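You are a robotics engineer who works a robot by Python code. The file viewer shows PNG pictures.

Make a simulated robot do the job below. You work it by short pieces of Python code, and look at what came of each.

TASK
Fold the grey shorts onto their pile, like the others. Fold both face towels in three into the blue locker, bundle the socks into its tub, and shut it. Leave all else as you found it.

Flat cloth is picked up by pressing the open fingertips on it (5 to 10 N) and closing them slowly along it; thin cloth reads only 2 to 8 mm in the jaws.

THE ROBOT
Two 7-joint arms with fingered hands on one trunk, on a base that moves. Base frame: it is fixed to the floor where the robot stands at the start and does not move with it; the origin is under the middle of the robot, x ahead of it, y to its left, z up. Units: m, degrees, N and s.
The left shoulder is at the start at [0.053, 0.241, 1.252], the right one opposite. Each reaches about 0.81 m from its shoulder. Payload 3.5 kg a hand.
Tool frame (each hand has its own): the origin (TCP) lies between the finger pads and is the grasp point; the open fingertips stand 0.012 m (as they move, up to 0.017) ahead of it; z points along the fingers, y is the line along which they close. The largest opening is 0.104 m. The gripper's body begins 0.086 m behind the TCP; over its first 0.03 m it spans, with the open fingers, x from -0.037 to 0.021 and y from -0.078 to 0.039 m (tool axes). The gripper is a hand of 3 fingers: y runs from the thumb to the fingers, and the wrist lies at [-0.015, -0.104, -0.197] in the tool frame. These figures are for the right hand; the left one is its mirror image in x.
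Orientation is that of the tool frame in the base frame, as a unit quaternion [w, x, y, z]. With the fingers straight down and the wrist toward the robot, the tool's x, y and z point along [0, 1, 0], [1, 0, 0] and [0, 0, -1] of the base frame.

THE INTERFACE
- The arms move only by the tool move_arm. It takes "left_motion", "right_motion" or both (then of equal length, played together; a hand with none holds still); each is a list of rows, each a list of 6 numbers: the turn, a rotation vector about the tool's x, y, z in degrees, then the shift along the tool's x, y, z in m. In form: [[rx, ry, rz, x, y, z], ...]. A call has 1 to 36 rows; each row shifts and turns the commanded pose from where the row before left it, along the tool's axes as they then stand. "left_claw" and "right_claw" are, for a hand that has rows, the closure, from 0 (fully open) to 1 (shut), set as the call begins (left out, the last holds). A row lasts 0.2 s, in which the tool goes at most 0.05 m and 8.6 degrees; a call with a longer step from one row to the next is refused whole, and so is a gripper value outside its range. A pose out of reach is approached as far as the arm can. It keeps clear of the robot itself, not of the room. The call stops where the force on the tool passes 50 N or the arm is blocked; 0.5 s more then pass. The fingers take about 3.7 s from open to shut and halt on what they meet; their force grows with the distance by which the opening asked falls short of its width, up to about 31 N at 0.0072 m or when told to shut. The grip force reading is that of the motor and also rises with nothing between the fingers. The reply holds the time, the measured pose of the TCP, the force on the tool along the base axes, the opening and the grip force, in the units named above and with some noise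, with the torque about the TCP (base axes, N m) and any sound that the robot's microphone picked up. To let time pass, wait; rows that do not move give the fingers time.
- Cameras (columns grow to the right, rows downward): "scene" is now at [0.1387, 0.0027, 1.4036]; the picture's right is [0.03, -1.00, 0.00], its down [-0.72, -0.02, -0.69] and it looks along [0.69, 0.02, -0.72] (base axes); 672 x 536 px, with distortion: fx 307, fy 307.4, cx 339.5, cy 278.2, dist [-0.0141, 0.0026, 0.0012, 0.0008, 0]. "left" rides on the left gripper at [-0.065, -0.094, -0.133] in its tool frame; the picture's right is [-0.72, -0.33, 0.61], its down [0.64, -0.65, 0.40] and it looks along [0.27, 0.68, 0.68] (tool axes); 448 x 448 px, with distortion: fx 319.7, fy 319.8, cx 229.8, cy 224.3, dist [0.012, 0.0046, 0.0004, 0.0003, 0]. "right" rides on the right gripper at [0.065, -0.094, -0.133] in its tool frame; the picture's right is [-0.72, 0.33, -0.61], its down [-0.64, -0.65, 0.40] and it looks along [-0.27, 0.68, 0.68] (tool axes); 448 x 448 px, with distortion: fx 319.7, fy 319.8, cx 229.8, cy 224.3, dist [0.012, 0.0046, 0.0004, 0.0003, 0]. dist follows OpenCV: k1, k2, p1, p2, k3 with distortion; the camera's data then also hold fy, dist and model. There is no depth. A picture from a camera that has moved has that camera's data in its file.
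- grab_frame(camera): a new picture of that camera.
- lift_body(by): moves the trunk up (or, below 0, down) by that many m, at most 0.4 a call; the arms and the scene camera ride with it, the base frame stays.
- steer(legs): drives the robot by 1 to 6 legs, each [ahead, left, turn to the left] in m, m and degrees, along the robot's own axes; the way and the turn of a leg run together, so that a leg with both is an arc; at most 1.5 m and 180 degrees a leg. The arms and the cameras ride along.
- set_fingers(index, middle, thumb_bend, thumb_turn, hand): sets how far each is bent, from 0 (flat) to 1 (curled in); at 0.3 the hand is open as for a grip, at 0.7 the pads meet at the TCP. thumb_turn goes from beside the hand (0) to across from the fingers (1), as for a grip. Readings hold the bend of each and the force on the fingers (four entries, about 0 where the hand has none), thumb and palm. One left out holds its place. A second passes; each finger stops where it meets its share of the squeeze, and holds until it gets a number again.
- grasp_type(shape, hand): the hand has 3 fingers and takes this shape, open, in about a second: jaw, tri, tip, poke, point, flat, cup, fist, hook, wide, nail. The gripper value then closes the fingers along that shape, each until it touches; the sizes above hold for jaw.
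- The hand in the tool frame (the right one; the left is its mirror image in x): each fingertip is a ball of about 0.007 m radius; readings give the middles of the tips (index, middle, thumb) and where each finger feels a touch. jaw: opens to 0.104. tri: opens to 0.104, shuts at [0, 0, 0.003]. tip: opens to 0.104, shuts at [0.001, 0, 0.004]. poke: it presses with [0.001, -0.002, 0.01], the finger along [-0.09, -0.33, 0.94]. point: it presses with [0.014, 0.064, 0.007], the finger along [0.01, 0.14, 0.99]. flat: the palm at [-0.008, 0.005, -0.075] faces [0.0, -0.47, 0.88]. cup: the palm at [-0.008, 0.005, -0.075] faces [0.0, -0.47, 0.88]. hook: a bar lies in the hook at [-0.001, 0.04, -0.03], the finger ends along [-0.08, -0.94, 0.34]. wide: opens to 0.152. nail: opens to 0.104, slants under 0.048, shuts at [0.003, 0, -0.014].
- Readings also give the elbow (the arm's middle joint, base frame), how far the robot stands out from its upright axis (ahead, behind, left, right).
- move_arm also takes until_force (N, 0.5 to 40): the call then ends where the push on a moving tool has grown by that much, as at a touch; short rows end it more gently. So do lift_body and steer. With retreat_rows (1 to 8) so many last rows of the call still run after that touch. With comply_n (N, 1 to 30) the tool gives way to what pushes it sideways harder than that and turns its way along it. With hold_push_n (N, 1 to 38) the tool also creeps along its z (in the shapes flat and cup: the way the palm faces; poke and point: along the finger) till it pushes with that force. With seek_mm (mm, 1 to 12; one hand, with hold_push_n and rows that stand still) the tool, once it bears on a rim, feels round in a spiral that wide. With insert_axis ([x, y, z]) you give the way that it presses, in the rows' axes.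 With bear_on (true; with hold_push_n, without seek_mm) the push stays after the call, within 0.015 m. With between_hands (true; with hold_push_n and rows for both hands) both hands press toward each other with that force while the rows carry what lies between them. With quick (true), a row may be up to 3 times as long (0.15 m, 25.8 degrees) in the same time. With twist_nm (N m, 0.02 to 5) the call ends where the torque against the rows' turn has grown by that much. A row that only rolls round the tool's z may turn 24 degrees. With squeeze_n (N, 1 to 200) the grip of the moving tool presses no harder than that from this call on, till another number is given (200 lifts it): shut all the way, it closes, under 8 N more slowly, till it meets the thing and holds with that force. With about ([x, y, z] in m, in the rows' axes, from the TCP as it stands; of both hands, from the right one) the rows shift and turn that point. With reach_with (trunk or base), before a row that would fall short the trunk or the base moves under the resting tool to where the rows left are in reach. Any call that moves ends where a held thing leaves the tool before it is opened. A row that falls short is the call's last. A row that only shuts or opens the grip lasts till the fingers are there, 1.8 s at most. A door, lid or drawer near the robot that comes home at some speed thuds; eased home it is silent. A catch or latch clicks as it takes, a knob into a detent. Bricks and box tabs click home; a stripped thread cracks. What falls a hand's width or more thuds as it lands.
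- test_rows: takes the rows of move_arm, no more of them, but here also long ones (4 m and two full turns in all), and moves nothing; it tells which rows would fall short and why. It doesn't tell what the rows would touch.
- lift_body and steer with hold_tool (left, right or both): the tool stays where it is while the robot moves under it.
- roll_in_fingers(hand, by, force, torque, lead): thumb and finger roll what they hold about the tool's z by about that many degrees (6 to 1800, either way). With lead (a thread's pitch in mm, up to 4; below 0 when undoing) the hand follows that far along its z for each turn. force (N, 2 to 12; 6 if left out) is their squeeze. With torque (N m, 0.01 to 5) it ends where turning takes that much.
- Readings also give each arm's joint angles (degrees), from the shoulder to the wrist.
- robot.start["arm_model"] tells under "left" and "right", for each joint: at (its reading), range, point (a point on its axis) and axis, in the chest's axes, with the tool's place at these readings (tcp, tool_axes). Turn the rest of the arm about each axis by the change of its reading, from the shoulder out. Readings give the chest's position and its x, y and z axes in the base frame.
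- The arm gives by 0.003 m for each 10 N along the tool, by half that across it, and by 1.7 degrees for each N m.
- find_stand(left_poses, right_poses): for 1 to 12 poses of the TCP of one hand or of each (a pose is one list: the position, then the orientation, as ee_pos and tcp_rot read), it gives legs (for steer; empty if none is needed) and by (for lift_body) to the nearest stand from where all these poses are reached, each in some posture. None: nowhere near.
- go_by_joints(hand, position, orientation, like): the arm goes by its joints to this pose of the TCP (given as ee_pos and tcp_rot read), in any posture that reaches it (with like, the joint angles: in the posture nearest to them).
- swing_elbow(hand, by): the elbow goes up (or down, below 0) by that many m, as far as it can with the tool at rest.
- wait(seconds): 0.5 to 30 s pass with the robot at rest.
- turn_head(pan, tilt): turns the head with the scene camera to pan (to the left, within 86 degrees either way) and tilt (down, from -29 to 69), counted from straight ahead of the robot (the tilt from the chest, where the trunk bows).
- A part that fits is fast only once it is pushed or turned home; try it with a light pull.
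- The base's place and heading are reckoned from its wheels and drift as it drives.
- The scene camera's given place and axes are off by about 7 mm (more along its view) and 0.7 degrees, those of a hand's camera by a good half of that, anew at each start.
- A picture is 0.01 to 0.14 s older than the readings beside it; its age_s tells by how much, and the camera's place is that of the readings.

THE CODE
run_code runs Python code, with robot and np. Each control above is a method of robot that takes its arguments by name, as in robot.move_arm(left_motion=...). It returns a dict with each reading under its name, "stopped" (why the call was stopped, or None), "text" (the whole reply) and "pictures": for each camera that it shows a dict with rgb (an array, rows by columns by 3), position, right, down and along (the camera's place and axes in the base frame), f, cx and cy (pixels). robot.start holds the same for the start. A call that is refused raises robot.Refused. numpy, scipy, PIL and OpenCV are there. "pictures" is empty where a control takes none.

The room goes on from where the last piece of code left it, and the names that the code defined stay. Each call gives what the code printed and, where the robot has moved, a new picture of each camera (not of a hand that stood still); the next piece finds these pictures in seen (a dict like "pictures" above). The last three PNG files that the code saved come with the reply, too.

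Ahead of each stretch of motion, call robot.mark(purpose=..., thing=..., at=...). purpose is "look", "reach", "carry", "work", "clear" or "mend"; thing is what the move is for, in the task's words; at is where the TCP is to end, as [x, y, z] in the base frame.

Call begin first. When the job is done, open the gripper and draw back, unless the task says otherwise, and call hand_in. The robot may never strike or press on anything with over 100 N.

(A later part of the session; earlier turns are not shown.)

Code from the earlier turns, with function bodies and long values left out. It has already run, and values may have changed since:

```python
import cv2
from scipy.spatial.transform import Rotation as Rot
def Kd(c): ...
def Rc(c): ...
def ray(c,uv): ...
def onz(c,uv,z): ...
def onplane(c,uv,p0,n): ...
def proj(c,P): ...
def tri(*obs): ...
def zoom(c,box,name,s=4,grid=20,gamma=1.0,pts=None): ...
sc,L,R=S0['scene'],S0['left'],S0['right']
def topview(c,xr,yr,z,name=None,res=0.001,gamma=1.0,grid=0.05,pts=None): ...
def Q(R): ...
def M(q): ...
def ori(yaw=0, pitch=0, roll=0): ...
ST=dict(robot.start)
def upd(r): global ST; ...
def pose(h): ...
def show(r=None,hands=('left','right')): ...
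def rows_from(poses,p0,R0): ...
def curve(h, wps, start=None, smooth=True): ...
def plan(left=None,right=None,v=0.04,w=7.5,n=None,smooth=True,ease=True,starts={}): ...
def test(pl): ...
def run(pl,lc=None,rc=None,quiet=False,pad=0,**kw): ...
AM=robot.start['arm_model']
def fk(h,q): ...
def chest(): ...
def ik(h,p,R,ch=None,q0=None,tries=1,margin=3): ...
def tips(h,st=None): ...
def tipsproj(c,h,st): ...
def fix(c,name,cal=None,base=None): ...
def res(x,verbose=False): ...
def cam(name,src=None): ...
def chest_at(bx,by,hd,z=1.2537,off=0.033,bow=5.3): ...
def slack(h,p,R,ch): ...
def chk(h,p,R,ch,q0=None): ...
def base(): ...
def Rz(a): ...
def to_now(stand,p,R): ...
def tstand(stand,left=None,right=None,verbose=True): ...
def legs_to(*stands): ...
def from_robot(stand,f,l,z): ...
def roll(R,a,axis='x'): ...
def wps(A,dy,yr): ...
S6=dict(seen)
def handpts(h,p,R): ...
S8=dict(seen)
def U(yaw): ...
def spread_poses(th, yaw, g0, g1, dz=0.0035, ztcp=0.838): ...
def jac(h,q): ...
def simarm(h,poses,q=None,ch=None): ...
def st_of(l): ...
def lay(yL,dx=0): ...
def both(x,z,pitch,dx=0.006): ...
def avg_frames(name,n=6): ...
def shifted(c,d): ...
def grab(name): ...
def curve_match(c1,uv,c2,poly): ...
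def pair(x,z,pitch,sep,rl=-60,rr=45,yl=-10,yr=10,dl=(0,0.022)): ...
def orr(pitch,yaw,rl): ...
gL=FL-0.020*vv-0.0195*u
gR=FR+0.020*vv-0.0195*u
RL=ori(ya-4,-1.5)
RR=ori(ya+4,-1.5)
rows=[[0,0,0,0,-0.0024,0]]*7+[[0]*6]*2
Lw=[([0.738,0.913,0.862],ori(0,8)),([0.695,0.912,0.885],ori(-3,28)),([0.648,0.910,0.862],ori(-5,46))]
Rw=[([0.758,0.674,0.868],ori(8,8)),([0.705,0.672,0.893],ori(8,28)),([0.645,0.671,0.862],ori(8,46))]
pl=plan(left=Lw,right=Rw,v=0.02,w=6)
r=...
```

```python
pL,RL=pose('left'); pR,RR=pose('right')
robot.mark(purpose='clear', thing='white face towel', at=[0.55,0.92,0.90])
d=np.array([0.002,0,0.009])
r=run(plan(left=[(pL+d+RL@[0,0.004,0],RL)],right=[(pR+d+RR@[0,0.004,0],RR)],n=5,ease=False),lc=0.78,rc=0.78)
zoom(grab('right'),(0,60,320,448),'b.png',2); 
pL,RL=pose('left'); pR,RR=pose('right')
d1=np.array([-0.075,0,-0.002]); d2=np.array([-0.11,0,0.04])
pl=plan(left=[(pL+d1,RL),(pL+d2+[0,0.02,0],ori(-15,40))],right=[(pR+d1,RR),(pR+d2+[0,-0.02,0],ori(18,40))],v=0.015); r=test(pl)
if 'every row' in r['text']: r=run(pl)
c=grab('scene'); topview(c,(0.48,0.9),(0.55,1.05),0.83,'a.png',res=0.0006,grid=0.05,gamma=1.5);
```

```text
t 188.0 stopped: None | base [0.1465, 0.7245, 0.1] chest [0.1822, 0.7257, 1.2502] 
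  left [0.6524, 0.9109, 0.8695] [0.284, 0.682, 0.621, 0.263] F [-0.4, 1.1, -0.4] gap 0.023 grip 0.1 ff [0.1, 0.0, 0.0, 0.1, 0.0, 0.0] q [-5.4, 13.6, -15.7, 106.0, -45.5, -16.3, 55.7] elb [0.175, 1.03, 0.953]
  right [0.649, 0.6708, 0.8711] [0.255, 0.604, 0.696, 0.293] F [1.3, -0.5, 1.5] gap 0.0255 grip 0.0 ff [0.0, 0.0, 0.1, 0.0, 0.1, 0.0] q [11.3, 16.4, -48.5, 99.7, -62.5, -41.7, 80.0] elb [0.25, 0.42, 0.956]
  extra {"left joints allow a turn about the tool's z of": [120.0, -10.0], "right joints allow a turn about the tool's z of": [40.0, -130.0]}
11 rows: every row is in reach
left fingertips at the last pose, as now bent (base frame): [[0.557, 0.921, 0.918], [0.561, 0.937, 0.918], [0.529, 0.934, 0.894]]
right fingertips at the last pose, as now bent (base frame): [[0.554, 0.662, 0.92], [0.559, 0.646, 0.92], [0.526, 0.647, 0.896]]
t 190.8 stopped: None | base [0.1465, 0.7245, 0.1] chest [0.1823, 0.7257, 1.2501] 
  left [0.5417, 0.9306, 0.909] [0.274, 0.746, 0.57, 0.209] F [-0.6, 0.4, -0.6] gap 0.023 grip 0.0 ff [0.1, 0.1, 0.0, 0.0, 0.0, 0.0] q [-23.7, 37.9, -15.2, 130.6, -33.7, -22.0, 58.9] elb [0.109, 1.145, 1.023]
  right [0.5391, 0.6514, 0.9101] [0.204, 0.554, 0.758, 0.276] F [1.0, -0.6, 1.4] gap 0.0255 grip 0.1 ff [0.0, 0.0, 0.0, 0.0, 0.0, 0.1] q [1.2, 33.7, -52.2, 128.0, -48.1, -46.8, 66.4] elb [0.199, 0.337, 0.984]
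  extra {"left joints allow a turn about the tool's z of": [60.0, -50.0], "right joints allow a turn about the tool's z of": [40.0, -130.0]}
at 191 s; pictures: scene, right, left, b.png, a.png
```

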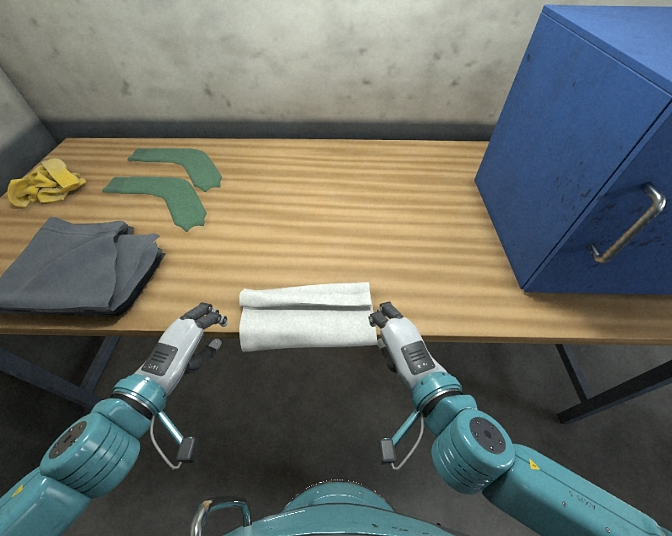

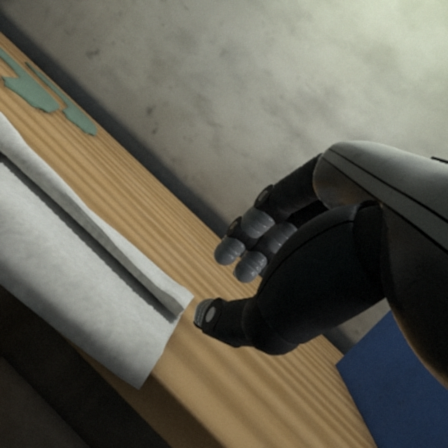

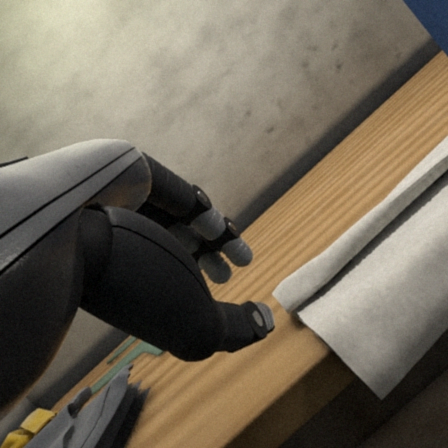

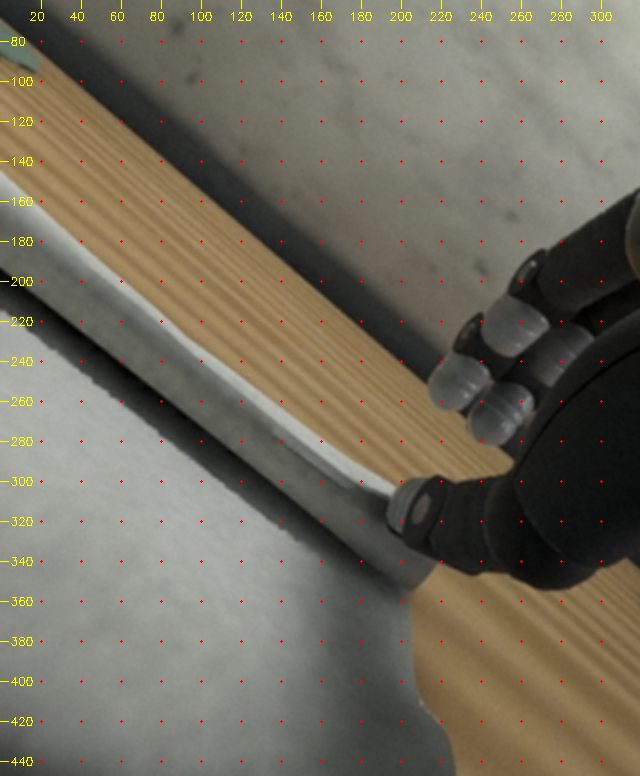

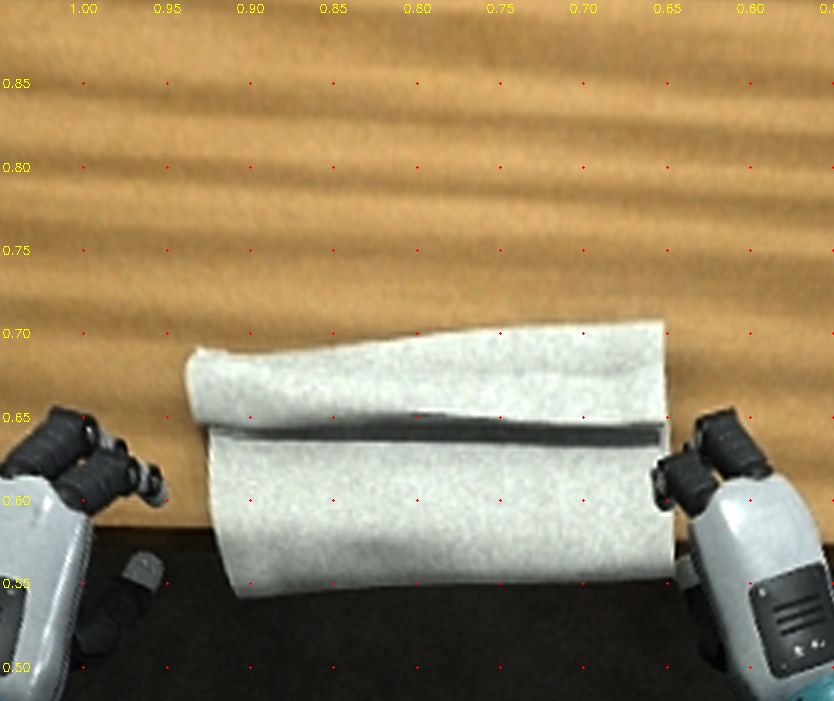

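```python
cr=avg_frames('right',3); cl=avg_frames('left',3); c=avg_frames('scene',3)
zoom(cr,(60,180,230,400),'a.png',5,gamma=1.2)
zoom(cl,(250,180,448,410),'b.png',5,gamma=1.2)
zoom(c,(225,270,390,360),'c.png',8,gamma=2.2,grid=10)
```

```text
at 191 s; pictures: a.png, b.png, c.png
```

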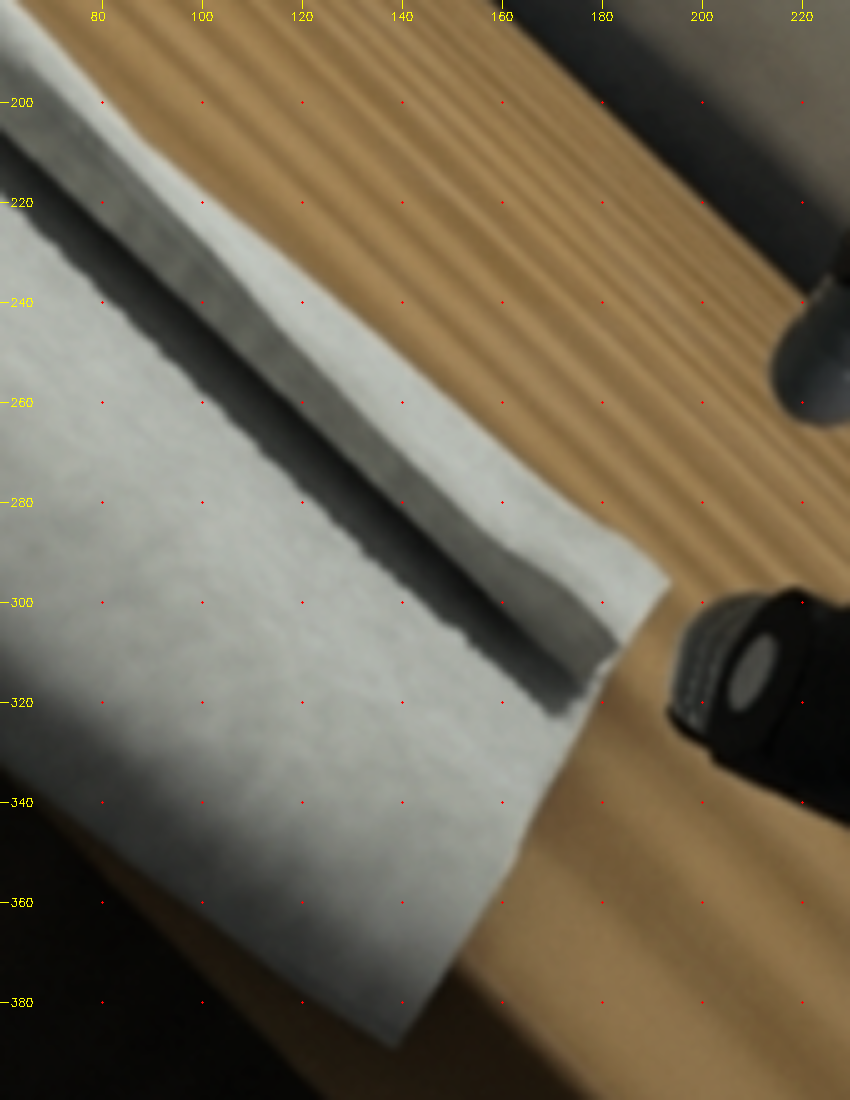

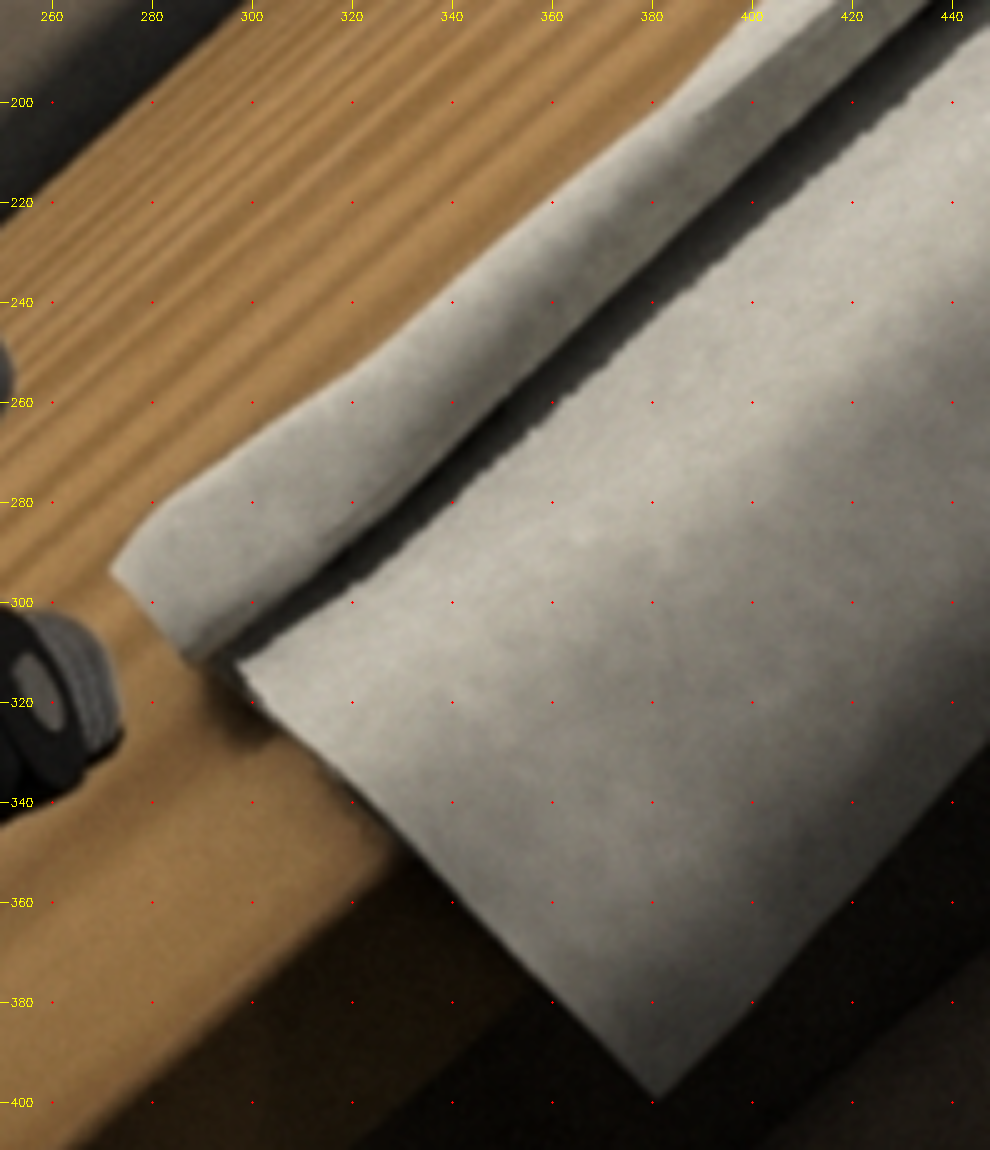

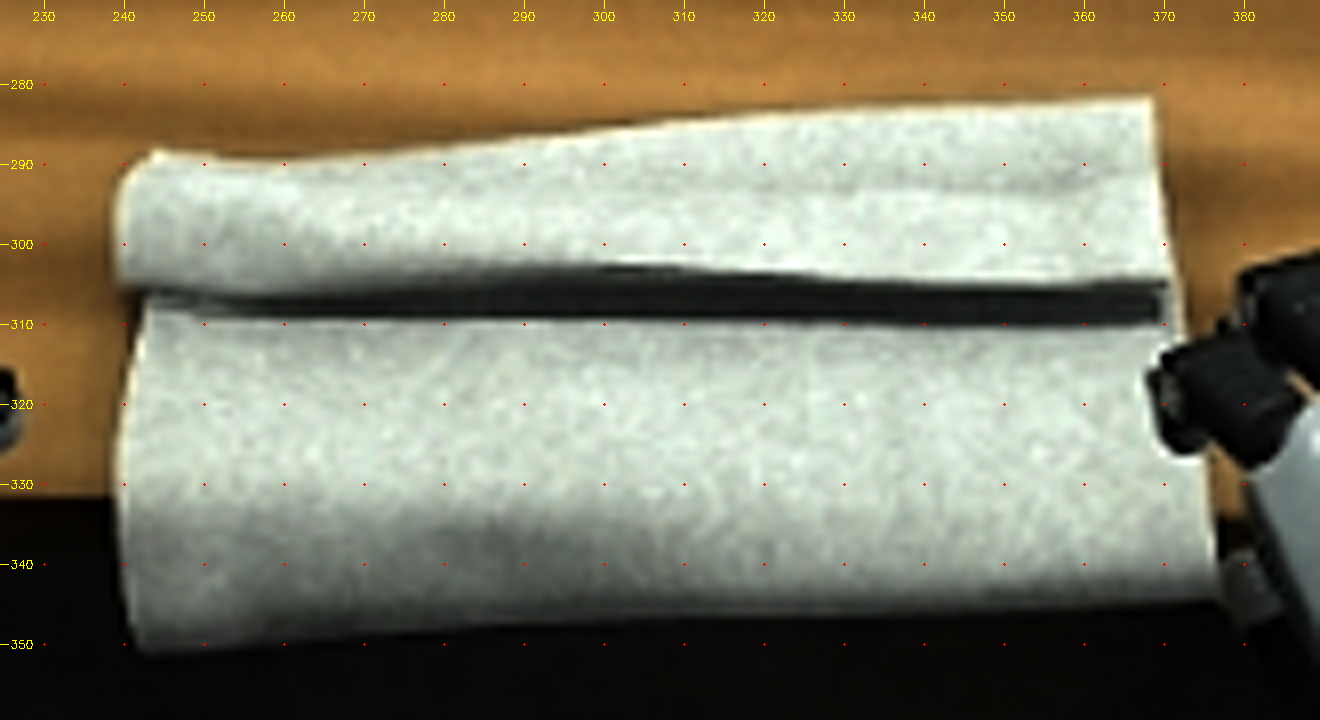

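```python
def spread_f(fi,yaw,g0,g1,dz,zf):
    # finger tips stay at fi while the thumb moves away; thumb dz higher than the fingers
    n=int(np.ceil((g1-g0)/0.0056)); out=[]
    for g in np.linspace(g0,g1,n+1):
        sep=g+0.015; R=ori(yaw,-np.degrees(np.arcsin(dz/sep)))
        out.append((np.array([fi[0],fi[1],zf])-R@[0,sep/2,0.004],R))
    return out
sp=spread_f([0.693,0.735],4,0.011,0.088,0.0065,0.833)
robot.mark(purpose='mend', thing='white face towel', at=sp[0][0].tolist())
pl=plan(right=[(sp[0][0]+[-0.03,-0.01,0.07],ori(8,5)),(sp[0][0]+[0,0,0.012],sp[0][1])],v=0.03); r=test(pl)
if 'every row' in r['text']:
    r=run(pl,rc=0.9,quiet=True)
    r=upd(robot.move_arm(right_motion=[[0,0,0,0,-0.001,0.004]]*2+[[0]*6]*3,hold_push_n=5)); show(r,('right',)); print(tips('right'))
```

```text
9 rows: every row is in reach
right fingertips at the last pose, as now bent (base frame): [[0.698, 0.742, 0.844], [0.699, 0.725, 0.844], [0.661, 0.733, 0.856]]
t 194.4 stopped: None | base [0.1465, 0.7245, 0.1] chest [0.1821, 0.7257, 1.2499] 
  right [0.6766, 0.7346, 0.8423] [-0.087, 0.674, 0.728, -0.091] F [0.2, -0.2, 3.6] gap 0.0095 grip 0.0 ff [0.0, 0.0, 0.1, 0.0, 0.0, 0.0] q [49.4, -3.1, -49.9, 65.8, 15.8, -81.1, 42.2] elb [0.423, 0.523, 1.045]
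  extra {'left_mean force': [-0.31, 0.58, -0.75], 'right_mean force': [0.2, -0.04, 2.22], "right joints allow a turn about the tool's z of": [50.0, -70.0]}
[[0.6861 0.7414 0.8355]
 [0.6878 0.7245 0.8356]
 [0.6638 0.7335 0.8431]]
at 194 s; pictures: scene, right
```

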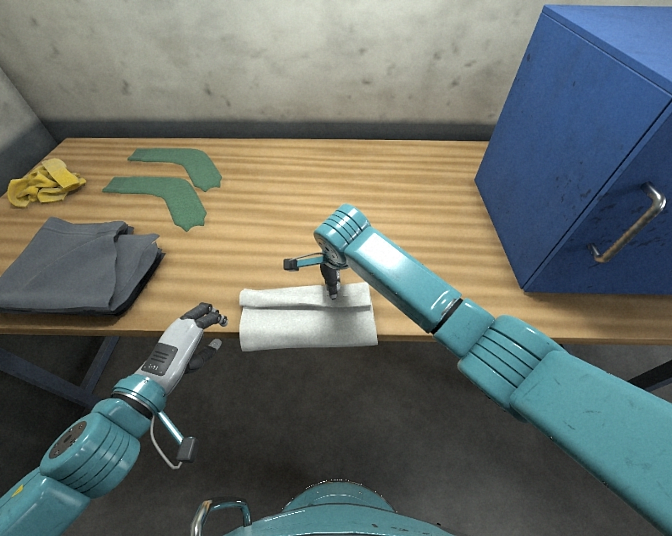

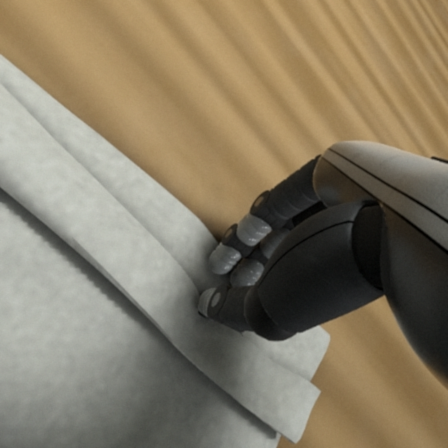

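```python
rows=rows_from(sp[1:],*sp[0]); print(len(rows))
robot.mark(purpose='mend', thing='white face towel', at=sp[-1][0].tolist())
r=upd(robot.move_arm(right_motion=rows,right_claw=0.16,hold_push_n=5)); show(r,('right',)); print(tips('right'))
zoom(grab('right'),(0,0,448,448),'b.png',2)
p,R=pose('right')
robot.mark(purpose='clear', thing='white face towel', at=[0.60,0.56,0.97])
r=run(plan(right=[(p+[0,0,0.04],R),([0.60,0.58,0.97],ori(10,20))]))
c=grab('scene'); topview(c,(0.48,0.9),(0.55,1.05),0.83,'a.png',res=0.0006,grid=0.05,gamma=2);
```

```text
14
t 197.6 stopped: None | base [0.1465, 0.7245, 0.1] chest [0.1821, 0.7257, 1.2499] 
  right [0.6356, 0.7315, 0.8368] [-0.023, 0.68, 0.733, -0.02] F [1.0, -0.4, 3.1] gap 0.0851 grip 0.0 ff [0.0, 0.0, 0.0, 0.0, 0.1, 0.0] q [38.2, 4.3, -54.9, 87.4, 3.5, -81.3, 51.1] elb [0.379, 0.486, 1.002]
  extra {"right joints allow a turn about the tool's z of": [50.0, -110.0]}
[[0.6862 0.7416 0.8303]
 [0.6875 0.7245 0.8289]
 [0.5852 0.728  0.8364]]
t 199.7 stopped: None | base [0.1465, 0.7245, 0.1] chest [0.1822, 0.7258, 1.2501] 
  right [0.5998, 0.5803, 0.9688] [0.112, 0.633, 0.754, 0.131] F [0.6, 0.0, 0.8] gap 0.0851 grip 0.1 ff [0.0, 0.0, 0.0, 0.0, 0.0, 0.0] q [26.1, 39.3, -44.0, 135.0, 2.6, -77.1, 49.9] elb [0.307, 0.309, 1.025]
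  extra {"right joints allow a turn about the tool's z of": [70.0, -290.0]}
at 200 s; pictures: scene, right, b.png, a.png
```

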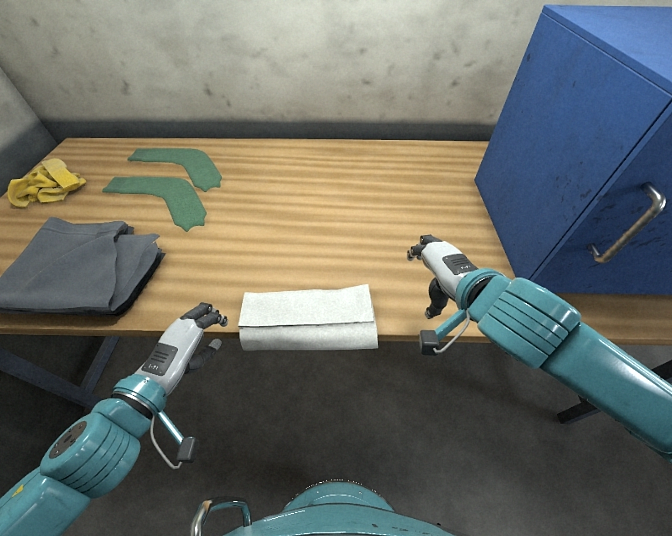

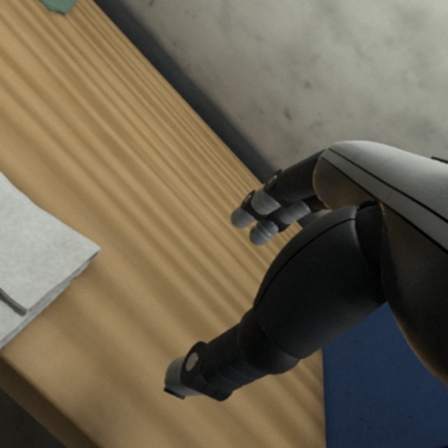

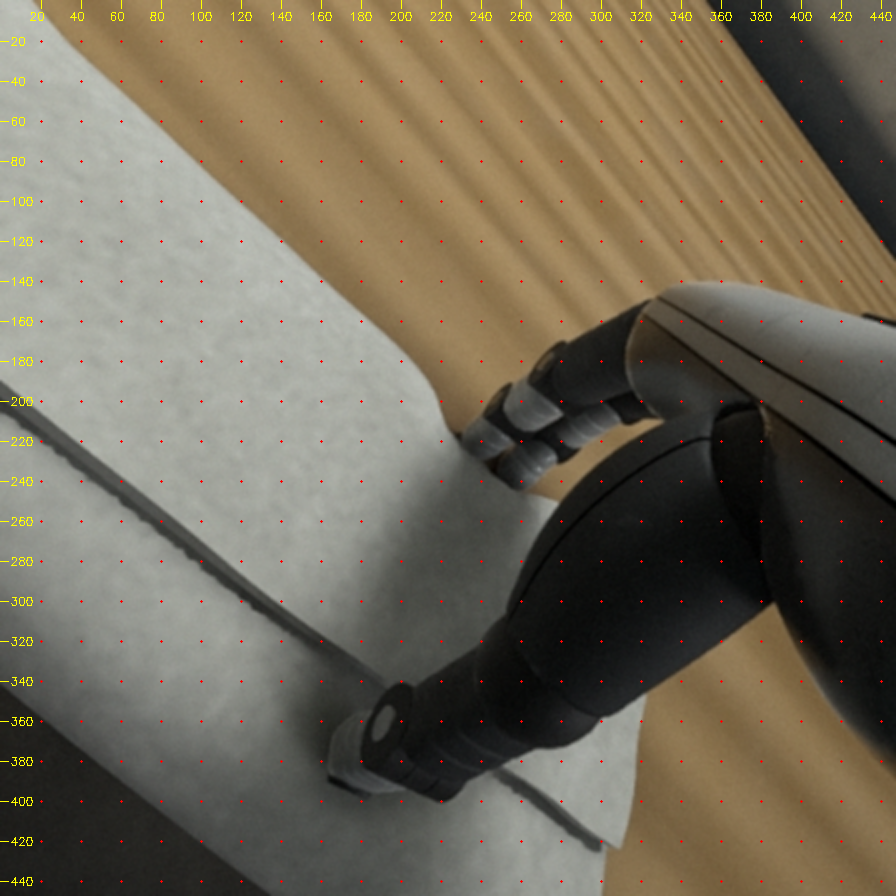

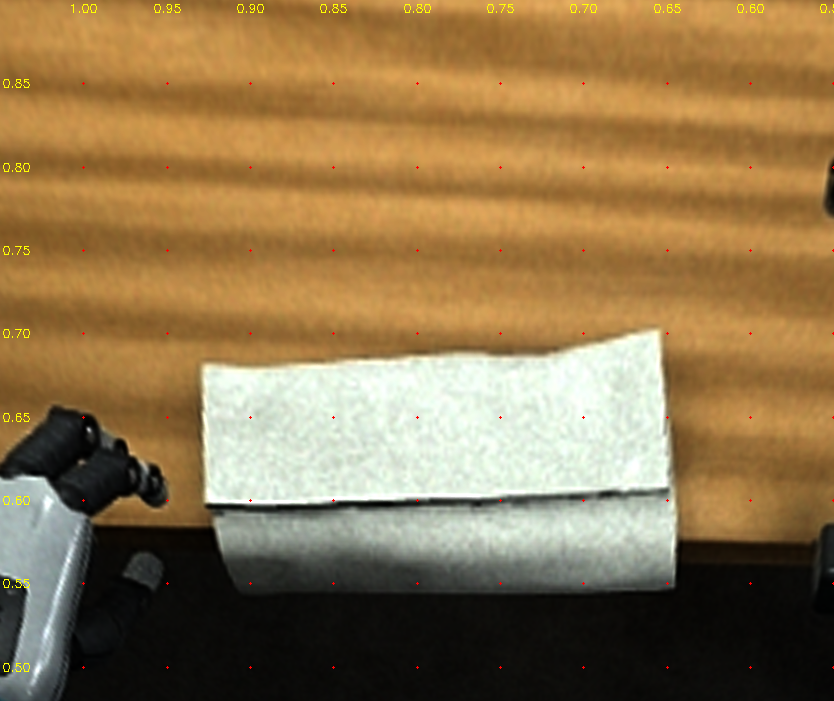

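```python
a=avg_frames('left',2); t0=ST['time']
r=upd(robot.wait(seconds=2)); b=avg_frames('left',2); print(t0,ST['time'])
ga=cv2.cvtColor(a['rgb'],cv2.COLOR_RGB2GRAY)[150:420,280:448].astype(np.float32); gb=cv2.cvtColor(b['rgb'],cv2.COLOR_RGB2GRAY)[150:420,280:448].astype(np.float32)
print(cv2.phaseCorrelate(ga,gb), np.abs(ga-gb).mean(), np.abs(cv2.blur(ga-gb,(3,3))).max())
c=avg_frames('scene',3); S13=c
zoom(c,(510,90,672,310),'a.png',5,gamma=0.7,grid=10)
zoom(S6['scene'] if False else S8['scene'],(450,60,672,310),'b.png',4,gamma=0.7,grid=10)
print(onz(c,(524,291),0.826),onz(c,(475,182),0.821))
```

```text
199.7 201.7
((-0.008613350179032864, 0.08184183757805386), 1.0746043184068468) 4.372288 19.222221
[0.6824 0.3045 0.826 ] [1.0976 0.2962 0.821 ]
at 202 s; pictures: scene, a.png, b.png
```

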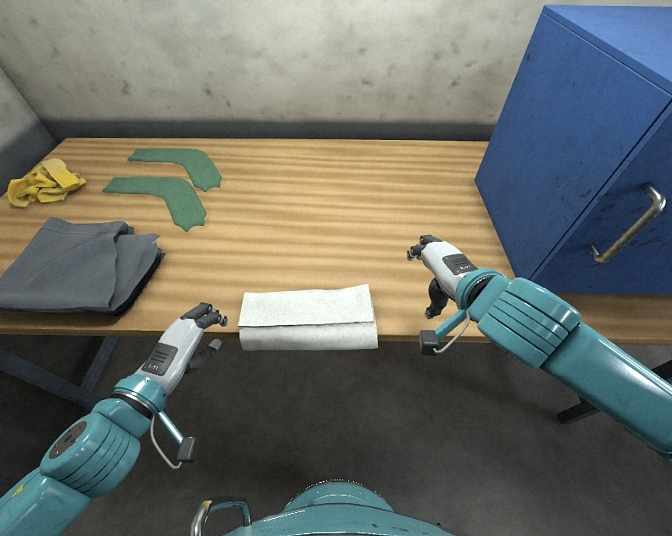

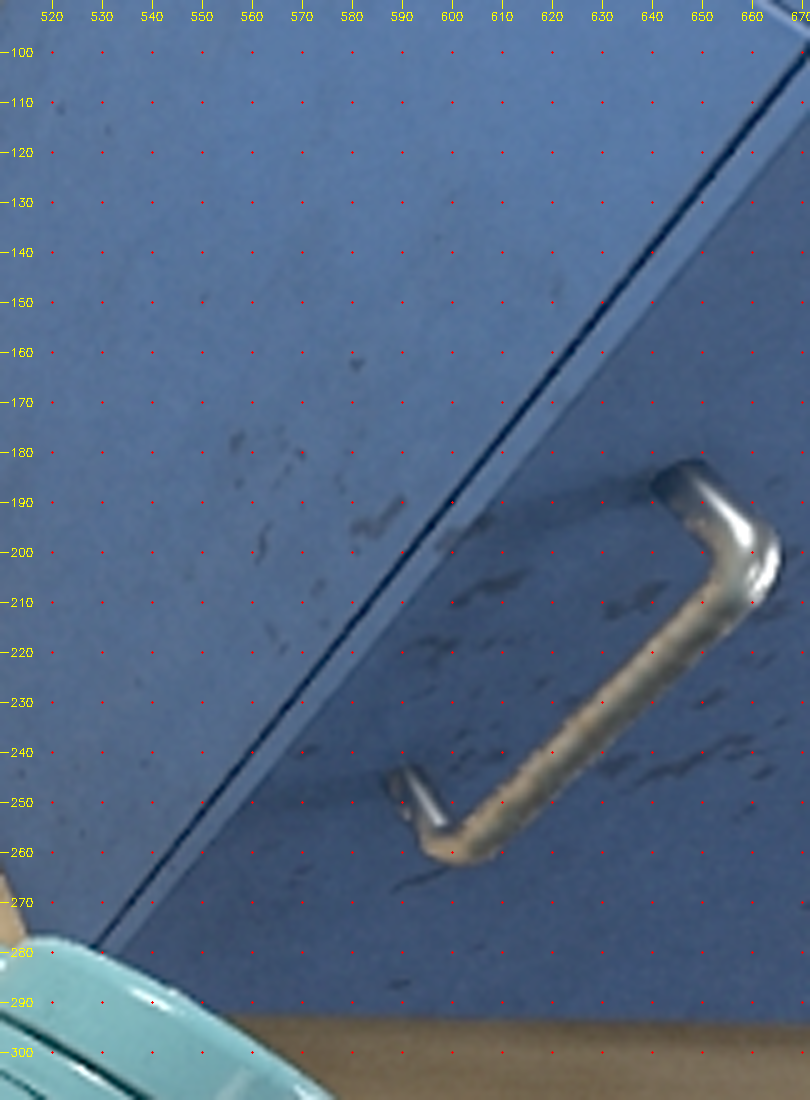

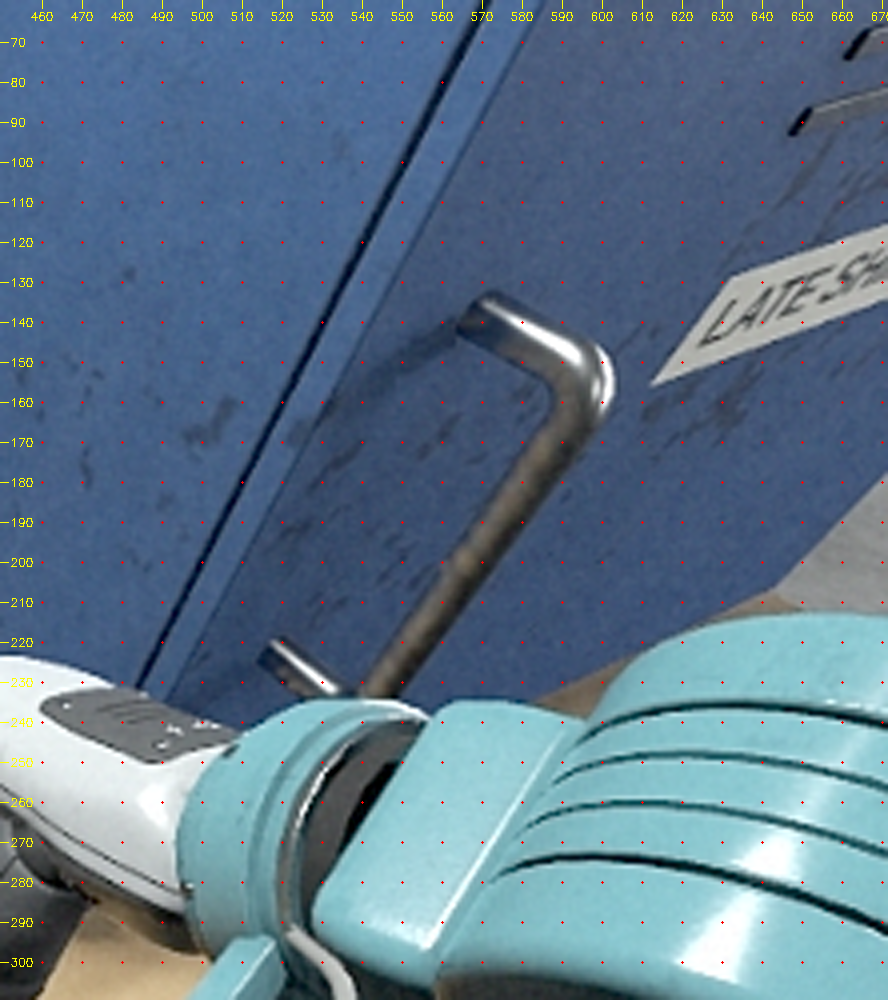

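```python
n=np.array([1,-0.02,0]); roots=onplane(c,[(645.5,185),(589.5,245.5)],[0.6824,0.3045,0],n); print(roots)
bar=onplane(c,[(660,202),(600,259.5),(630,232)],roots.mean(0),[0.02,1,0]); print(bar)
print(onplane(c,[(672,113),(545,5.5)],[0.6824,0.3045,0],[0.02,1,0]))
c0=fix(sc,'scene'); print(onplane(c0,[(146,100),(489.5,103.5),(433.3,280.5),(216.5,275),(199,174),(218,228)],[0.6886+0.003,0,0],[1,0,0]))
```

```text
[[0.6813 0.2514 1.1066]
 [0.6813 0.2519 0.9736]]
[[0.6432 0.2524 1.1046]
 [0.6454 0.2524 0.9752]
 [0.6426 0.2524 1.0453]]
[[0.6792 0.3046 1.2138]
 [1.1036 0.2961 1.2383]]
[[ 0.6916  0.3288  1.2382]
 [ 0.6916 -0.2286  1.2364]
 [ 0.6916 -0.2301  0.8206]
 [ 0.6916  0.3309  0.8273]
 [ 0.6916  0.2836  1.1084]
 [ 0.6916  0.2834  0.979 ]]
at 202 s; pictures: none, as the robot has not moved
```

```python
def side(psi,phi,hand='right'):
    a,b=np.radians(psi),np.radians(phi); z=np.array([np.cos(a)*np.cos(b),np.sin(a)*np.cos(b),-np.sin(b)]); y=np.array([np.sin(a),-np.cos(a),0])*(1 if hand=='right' else -1)
    return np.array([np.cross(y,z),y,z]).T
HG=np.array([0.678,-0.254,0]); BAR=np.array([0.642,0.252,1.05])
def door(p,th): return HG+Rz(th)@(np.array(p)-HG)
for D in ((0.0,0.47,-25),(0.03,0.45,-30),(0.0,0.42,-30)):
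    Rw=[(BAR+[-0.09,0,0.03],side(0,20)),(BAR,side(0,20)),(door(BAR,12),side(8,20)),(door(BAR,25),side(16,20)),
        (door(BAR,25)+[-0.04,-0.01,0.05],side(16,25)),(door([0.68,0.24,1.30],25),side(15,65)),(door([0.72,0.24,1.21],25),side(15,85)),
        (door([0.71,0.24,1.21],50),side(25,85)),(door([0.71,0.24,1.21],80),side(30,88)),(door([0.71,0.24,1.21],105),side(30,90))]
    tstand(D,right=Rw); ch=chest_at(*D,1.25,0.036,5.5); print(np.round([slack('right',p,R,ch) for p,R in Rw],2))
```

```text
(0.0, 0.47, -25) every row is in reach
[0.45 0.54 0.42 0.31 0.25 0.46 0.53 0.34 0.37 0.55]
(0.03, 0.45, -30) every row is in reach
[0.44 0.53 0.41 0.3  0.24 0.46 0.52 0.33 0.36 0.54]
(0.0, 0.42, -30) right hand would fall short: row 2 (row 2: joint 2 at its end (1 is at the shoulder); short by 0.019 m and 0.0 degrees; another posture of the arm reaches the last pose; with reach_with the robot looks for a place from which the rows are in reach)
[0.48 0.57 0.45 0.33 0.27 0.49 0.56 0.36 0.35 0.52]
at 202 s; pictures: scene
```

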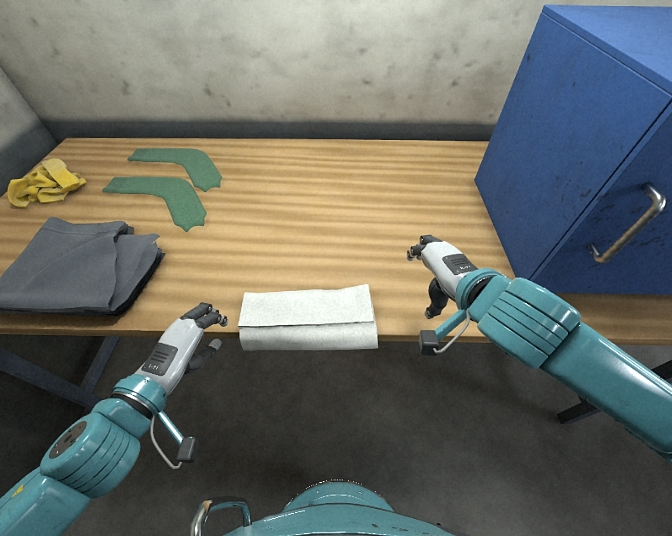

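```python
def door_dist(P,th):
    q=(np.array(P)-HG)@Rz(th)   # into the door's closed frame
    d=np.c_[np.maximum(np.abs(q[:,0]-0.008)-0.006,0),np.maximum(np.maximum(-q[:,1],q[:,1]-0.559),0),np.maximum(np.maximum(0.826-q[:,2],q[:,2]-1.238),0)]
    return np.linalg.norm(d,axis=1)
def armline(P): return np.r_[np.linspace(P[1],P[3],8),np.linspace(P[3],P[5],8)]
def start_at(h,B): 
    b=base(); A=Rz(B[2]-b[2]); p,R=pose(h); return A@(p-np.r_[b[:2],0])+[B[0],B[1],0],A@R
D=(0.02,0.48,-27); ch=chest_at(*D,1.25,0.036,5.5)
ths=[0,0,12,25,25,25,25,50,80,105]; q=None; st=start_at('right',D)
for w,th in zip(Rw,ths):
    o=simarm('right',plan(right=[w],starts={'right':st})['right'][1],q=q,ch=ch); q=o[-1][0]; st=(np.array(w[0]),w[1])
    print(th,q.round(),o[-1][1][3],'door clearance %.3f'%door_dist(armline(o[-1][1]),th).min())
robot.mark(purpose='reach', thing='blue locker', at=start_at('right',D)[0].tolist())
r=upd(robot.turn_head(pan=-3,tilt=38))
r=upd(robot.steer(legs=legs_to(D))); show(r)
```

```text
0 [ 28. -19. -39.  96. -55. -73. 123.] [0.126  0.2872 0.9986] door clearance 0.323
0 [ 43. -25. -35.  63. -57. -63. 139.] [0.1861 0.2842 1.0506] door clearance 0.234
12 [ 23. -10. -38. 103. -45. -65. 118.] [0.0919 0.2539 0.9753] door clearance 0.230
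25 [ 10.   9. -33. 130. -26. -64. 109.] [-0.0101  0.1879  0.9511] door clearance 0.225
25 [ 16.  10. -30. 143. -19. -84.  99.] [0.0114 0.1715 0.9574] door clearance 0.260
25 [  85.  -14.  -24.   90.  -10. -135.   72.] [0.2575 0.1854 1.2223] door clearance 0.175
25 [  84.  -19.  -31.   66.  -10. -130.   71.] [0.261 0.215 1.218] door clearance 0.116
50 [  71.   10.  -20.  121.    2. -154.   48.] [0.1938 0.0755 1.1468] door clearance 0.041
80 [  60.   40.   11.  111.   21. -134.   19.] [ 0.0507 -0.0275  1.1387] door clearance 0.114
105 [ 88.  48.  -3.  45.  15. -93.  -6.] [ 0.0431 -0.0512  1.2516] door clearance 0.205
t 205.1 stopped: None | base [0.0223, 0.4887, -26.7] chest [0.0541, 0.4753, 1.2501] 
  left [0.4676, 0.496, 0.9091] [0.315, 0.858, 0.382, 0.14] F [0.3, 0.7, -0.8] gap 0.023 grip 0.2 ff [0.1, 0.0, 0.0, 0.0, 0.0, 0.0] q [-23.7, 37.8, -15.2, 130.6, -33.7, -22.0, 58.9] elb [0.178, 0.883, 1.023]
  right [0.3612, 0.1573, 0.9687] [0.139, 0.791, 0.587, 0.101] F [0.4, -0.2, 0.8] gap 0.0851 grip 0.2 ff [0.1, 0.1, 0.0, 0.0, 0.0, 0.0] q [26.1, 39.3, -44.0, 135.0, 2.6, -77.1, 49.9] elb [-0.022, 0.048, 1.025]
at 205 s; pictures: scene, right, left
```

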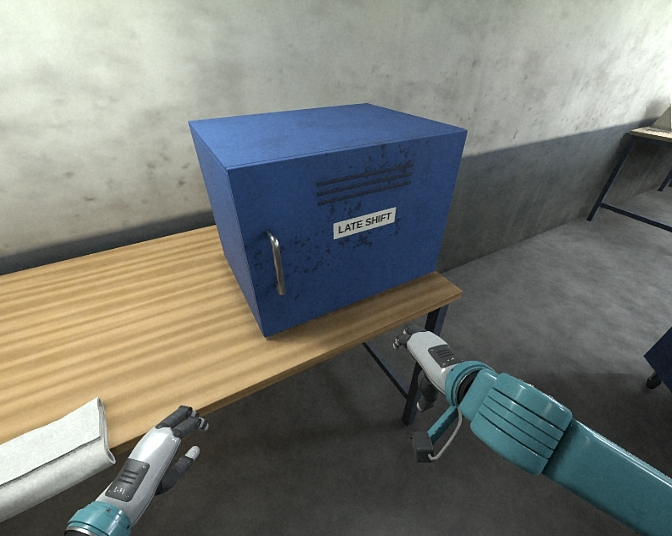

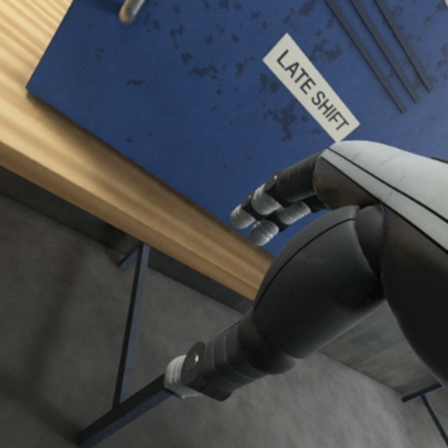

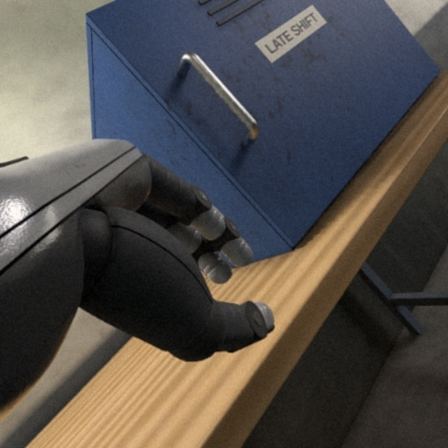

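```python
def simarm(h,poses,q=None,ch=None,margin=4):
    cp,cR=ch or chest(); q=np.array(q if q is not None else ST[h+'_joint angles'],float); out=[]; rg=np.array(AM[h]['range'])+[margin,-margin]
    for p,R in poses:
        pl_=cR.T@(p-cp);Rl=cR.T@R
        for it in range(12):
            J,tp,Rt,Pp=jac(h,q); e=np.r_[pl_-tp,Rot.from_matrix(Rl@Rt.T).as_rotvec()]
            free=np.ones(7,bool)
            for k in range(3):
                Jf=J*free; dq=np.degrees(Jf.T@np.linalg.solve(Jf@Jf.T+1e-4*np.eye(6),e))*0.6
                bad=free&(((q+dq<rg[:,0])&(dq<0))|((q+dq>rg[:,1])&(dq>0)))
                if not bad.any(): break
                free&=~bad
            q=q+np.clip(dq,-8,8)
        out.append((q.copy(),cp+Pp@cR.T))
    return out
c=avg_frames('scene',2); cl=cam('left'); cr=cam('right')
zoom(c,(215,160,345,350),'a.png',5,gamma=0.7,grid=10); zoom(cl,(160,30,320,270),'b.png',4,gamma=0.7,grid=10)
print('door bl',onz(c,(266,336.5),0.826),onz(cl,(296,247),0.826),onz(cr,(27,88),0.826),'br',onz(c,(436,270),0.826))
ths=[0,0,12,25,25,25,25,50,80,105]; q=None; st=pose('right')
for w,th in zip(Rw,ths):
    o=simarm('right',plan(right=[w],starts={'right':st})['right'][1],q=q); q=o[-1][0]; st=(np.array(w[0]),w[1])
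    print(th,q.round(),o[-1][1][3],'door clearance %.3f'%door_dist(armline(o[-1][1]),th).min())
```

```text
door bl [0.6864 0.3138 0.826 ] [0.6835 0.3207 0.826 ] [0.6883 0.3151 0.826 ] br [ 0.6759 -0.2459  0.826 ]
0 [ 27. -18. -38.  97. -54. -72. 121.] [0.1258 0.2933 0.996 ] door clearance 0.323
0 [ 46. -19. -42.  65. -49. -67. 141.] [0.1919 0.266  1.0502] door clearance 0.234
12 [ 29.  -2. -43. 104. -39. -70. 125.] [0.1006 0.2173 0.9805] door clearance 0.230
25 [ 16.  19. -38. 131. -24. -68. 119.] [-0.0064  0.1447  0.9664] door clearance 0.225
25 [ 23.  20. -35. 140. -14. -84. 111.] [0.0182 0.1235 0.9793] door clearance 0.243
25 [ 118.   17.  -75.   91.   66. -111.  121.] [0.1783 0.0757 1.3679] door clearance 0.249
25 [ 114.    1.  -86.   68.   68. -111.  108.] [0.2283 0.1427 1.3453] door clearance 0.161
50 [ 119.   48.  -84.  121.   78. -110.  106.] [ 0.0536 -0.0225  1.3392] door clearance 0.160
80 [119.  83. -84. 109.  72. -95.  54.] [-0.1209 -0.038   1.2757] door clearance 0.176
105 [116.  61. -85.  37.  73. -75.   7.] [-0.0085 -0.0433  1.3103] door clearance 0.205
at 205 s; pictures: a.png, b.png
```

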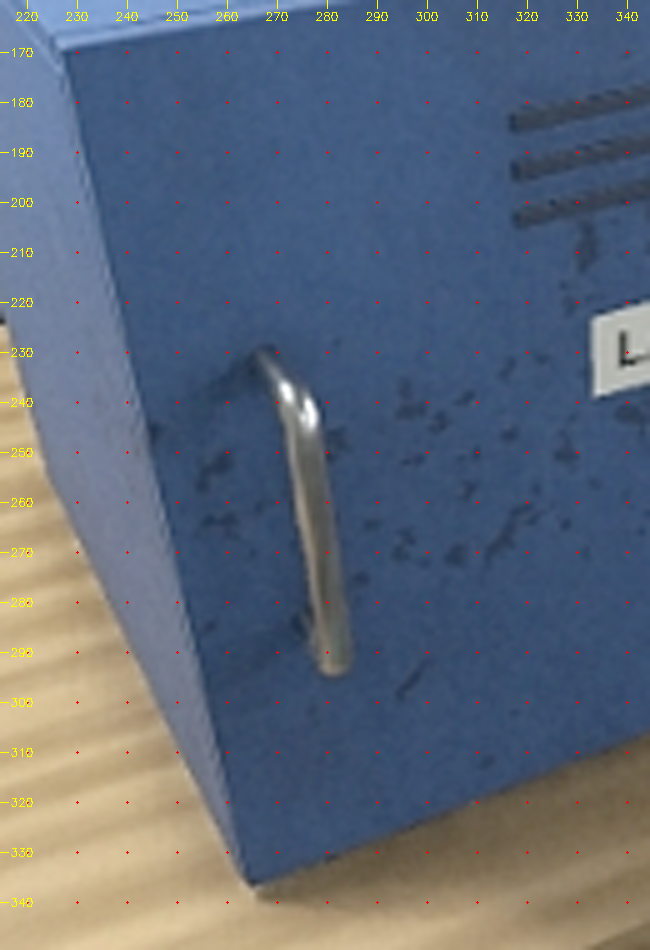

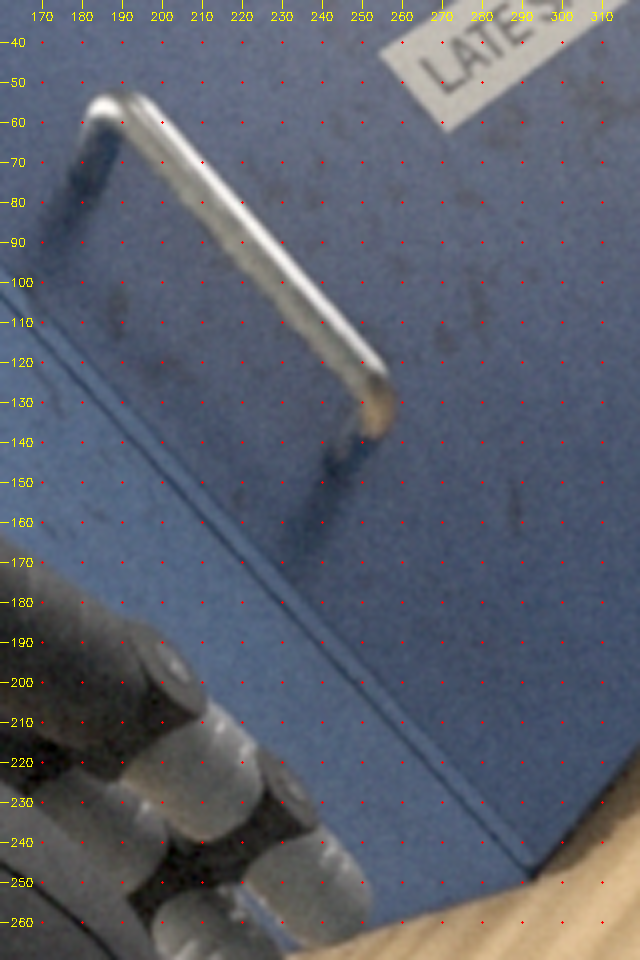

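```python
print(tri((c,(281,292)),(cl,(254,130))),tri((c,(275,240)),(cl,(189,56))))
HG=np.array([0.680,-0.245,0]); BAR=np.array([0.646,0.264,1.05])
Rg=side(3,20); g=BAR+Rg[:,2]*0.003
pl=plan(right=[(g-Rg[:,2]*0.09,Rg),(g,Rg)],v=0.035); r=test(pl)
if 'every row' in r['text']:
    robot.mark(purpose='reach', thing='blue locker', at=g.tolist())
    r=run(pl,rc=0.56); print(tips('right'))
```

```text
(array([0.6456, 0.2705, 0.9822]), [[0.1, 0.1], [-0.2, 0.1]]) (array([0.6481, 0.2664, 1.1078]), [[-0.2, -0.1], [0.2, -0.1]])
16 rows: every row is in reach
right fingertips at the last pose, as now bent (base frame): [[0.657, 0.214, 1.053], [0.651, 0.213, 1.037], [0.649, 0.316, 1.048]]
t 208.6 stopped: None | base [0.022, 0.4883, -26.7] chest [0.0542, 0.4752, 1.25] 
  right [0.6487, 0.2638, 1.0496] [-0.015, 0.818, 0.021, 0.575] F [1.1, -0.3, 3.6] gap 0.0448 grip 0.1 ff [0.1, 0.0, 0.0, 0.0, 0.0, 0.0] q [59.2, -10.1, -65.1, 64.1, -27.3, -74.6, 154.8] elb [0.215, 0.212, 1.085]
  extra {"right joints allow a turn about the tool's z of": [70.0, -220.0]}
[[0.656  0.2339 1.0538]
 [0.6504 0.2334 1.0376]
 [0.6496 0.2941 1.0482]]
at 209 s; pictures: scene, right
```

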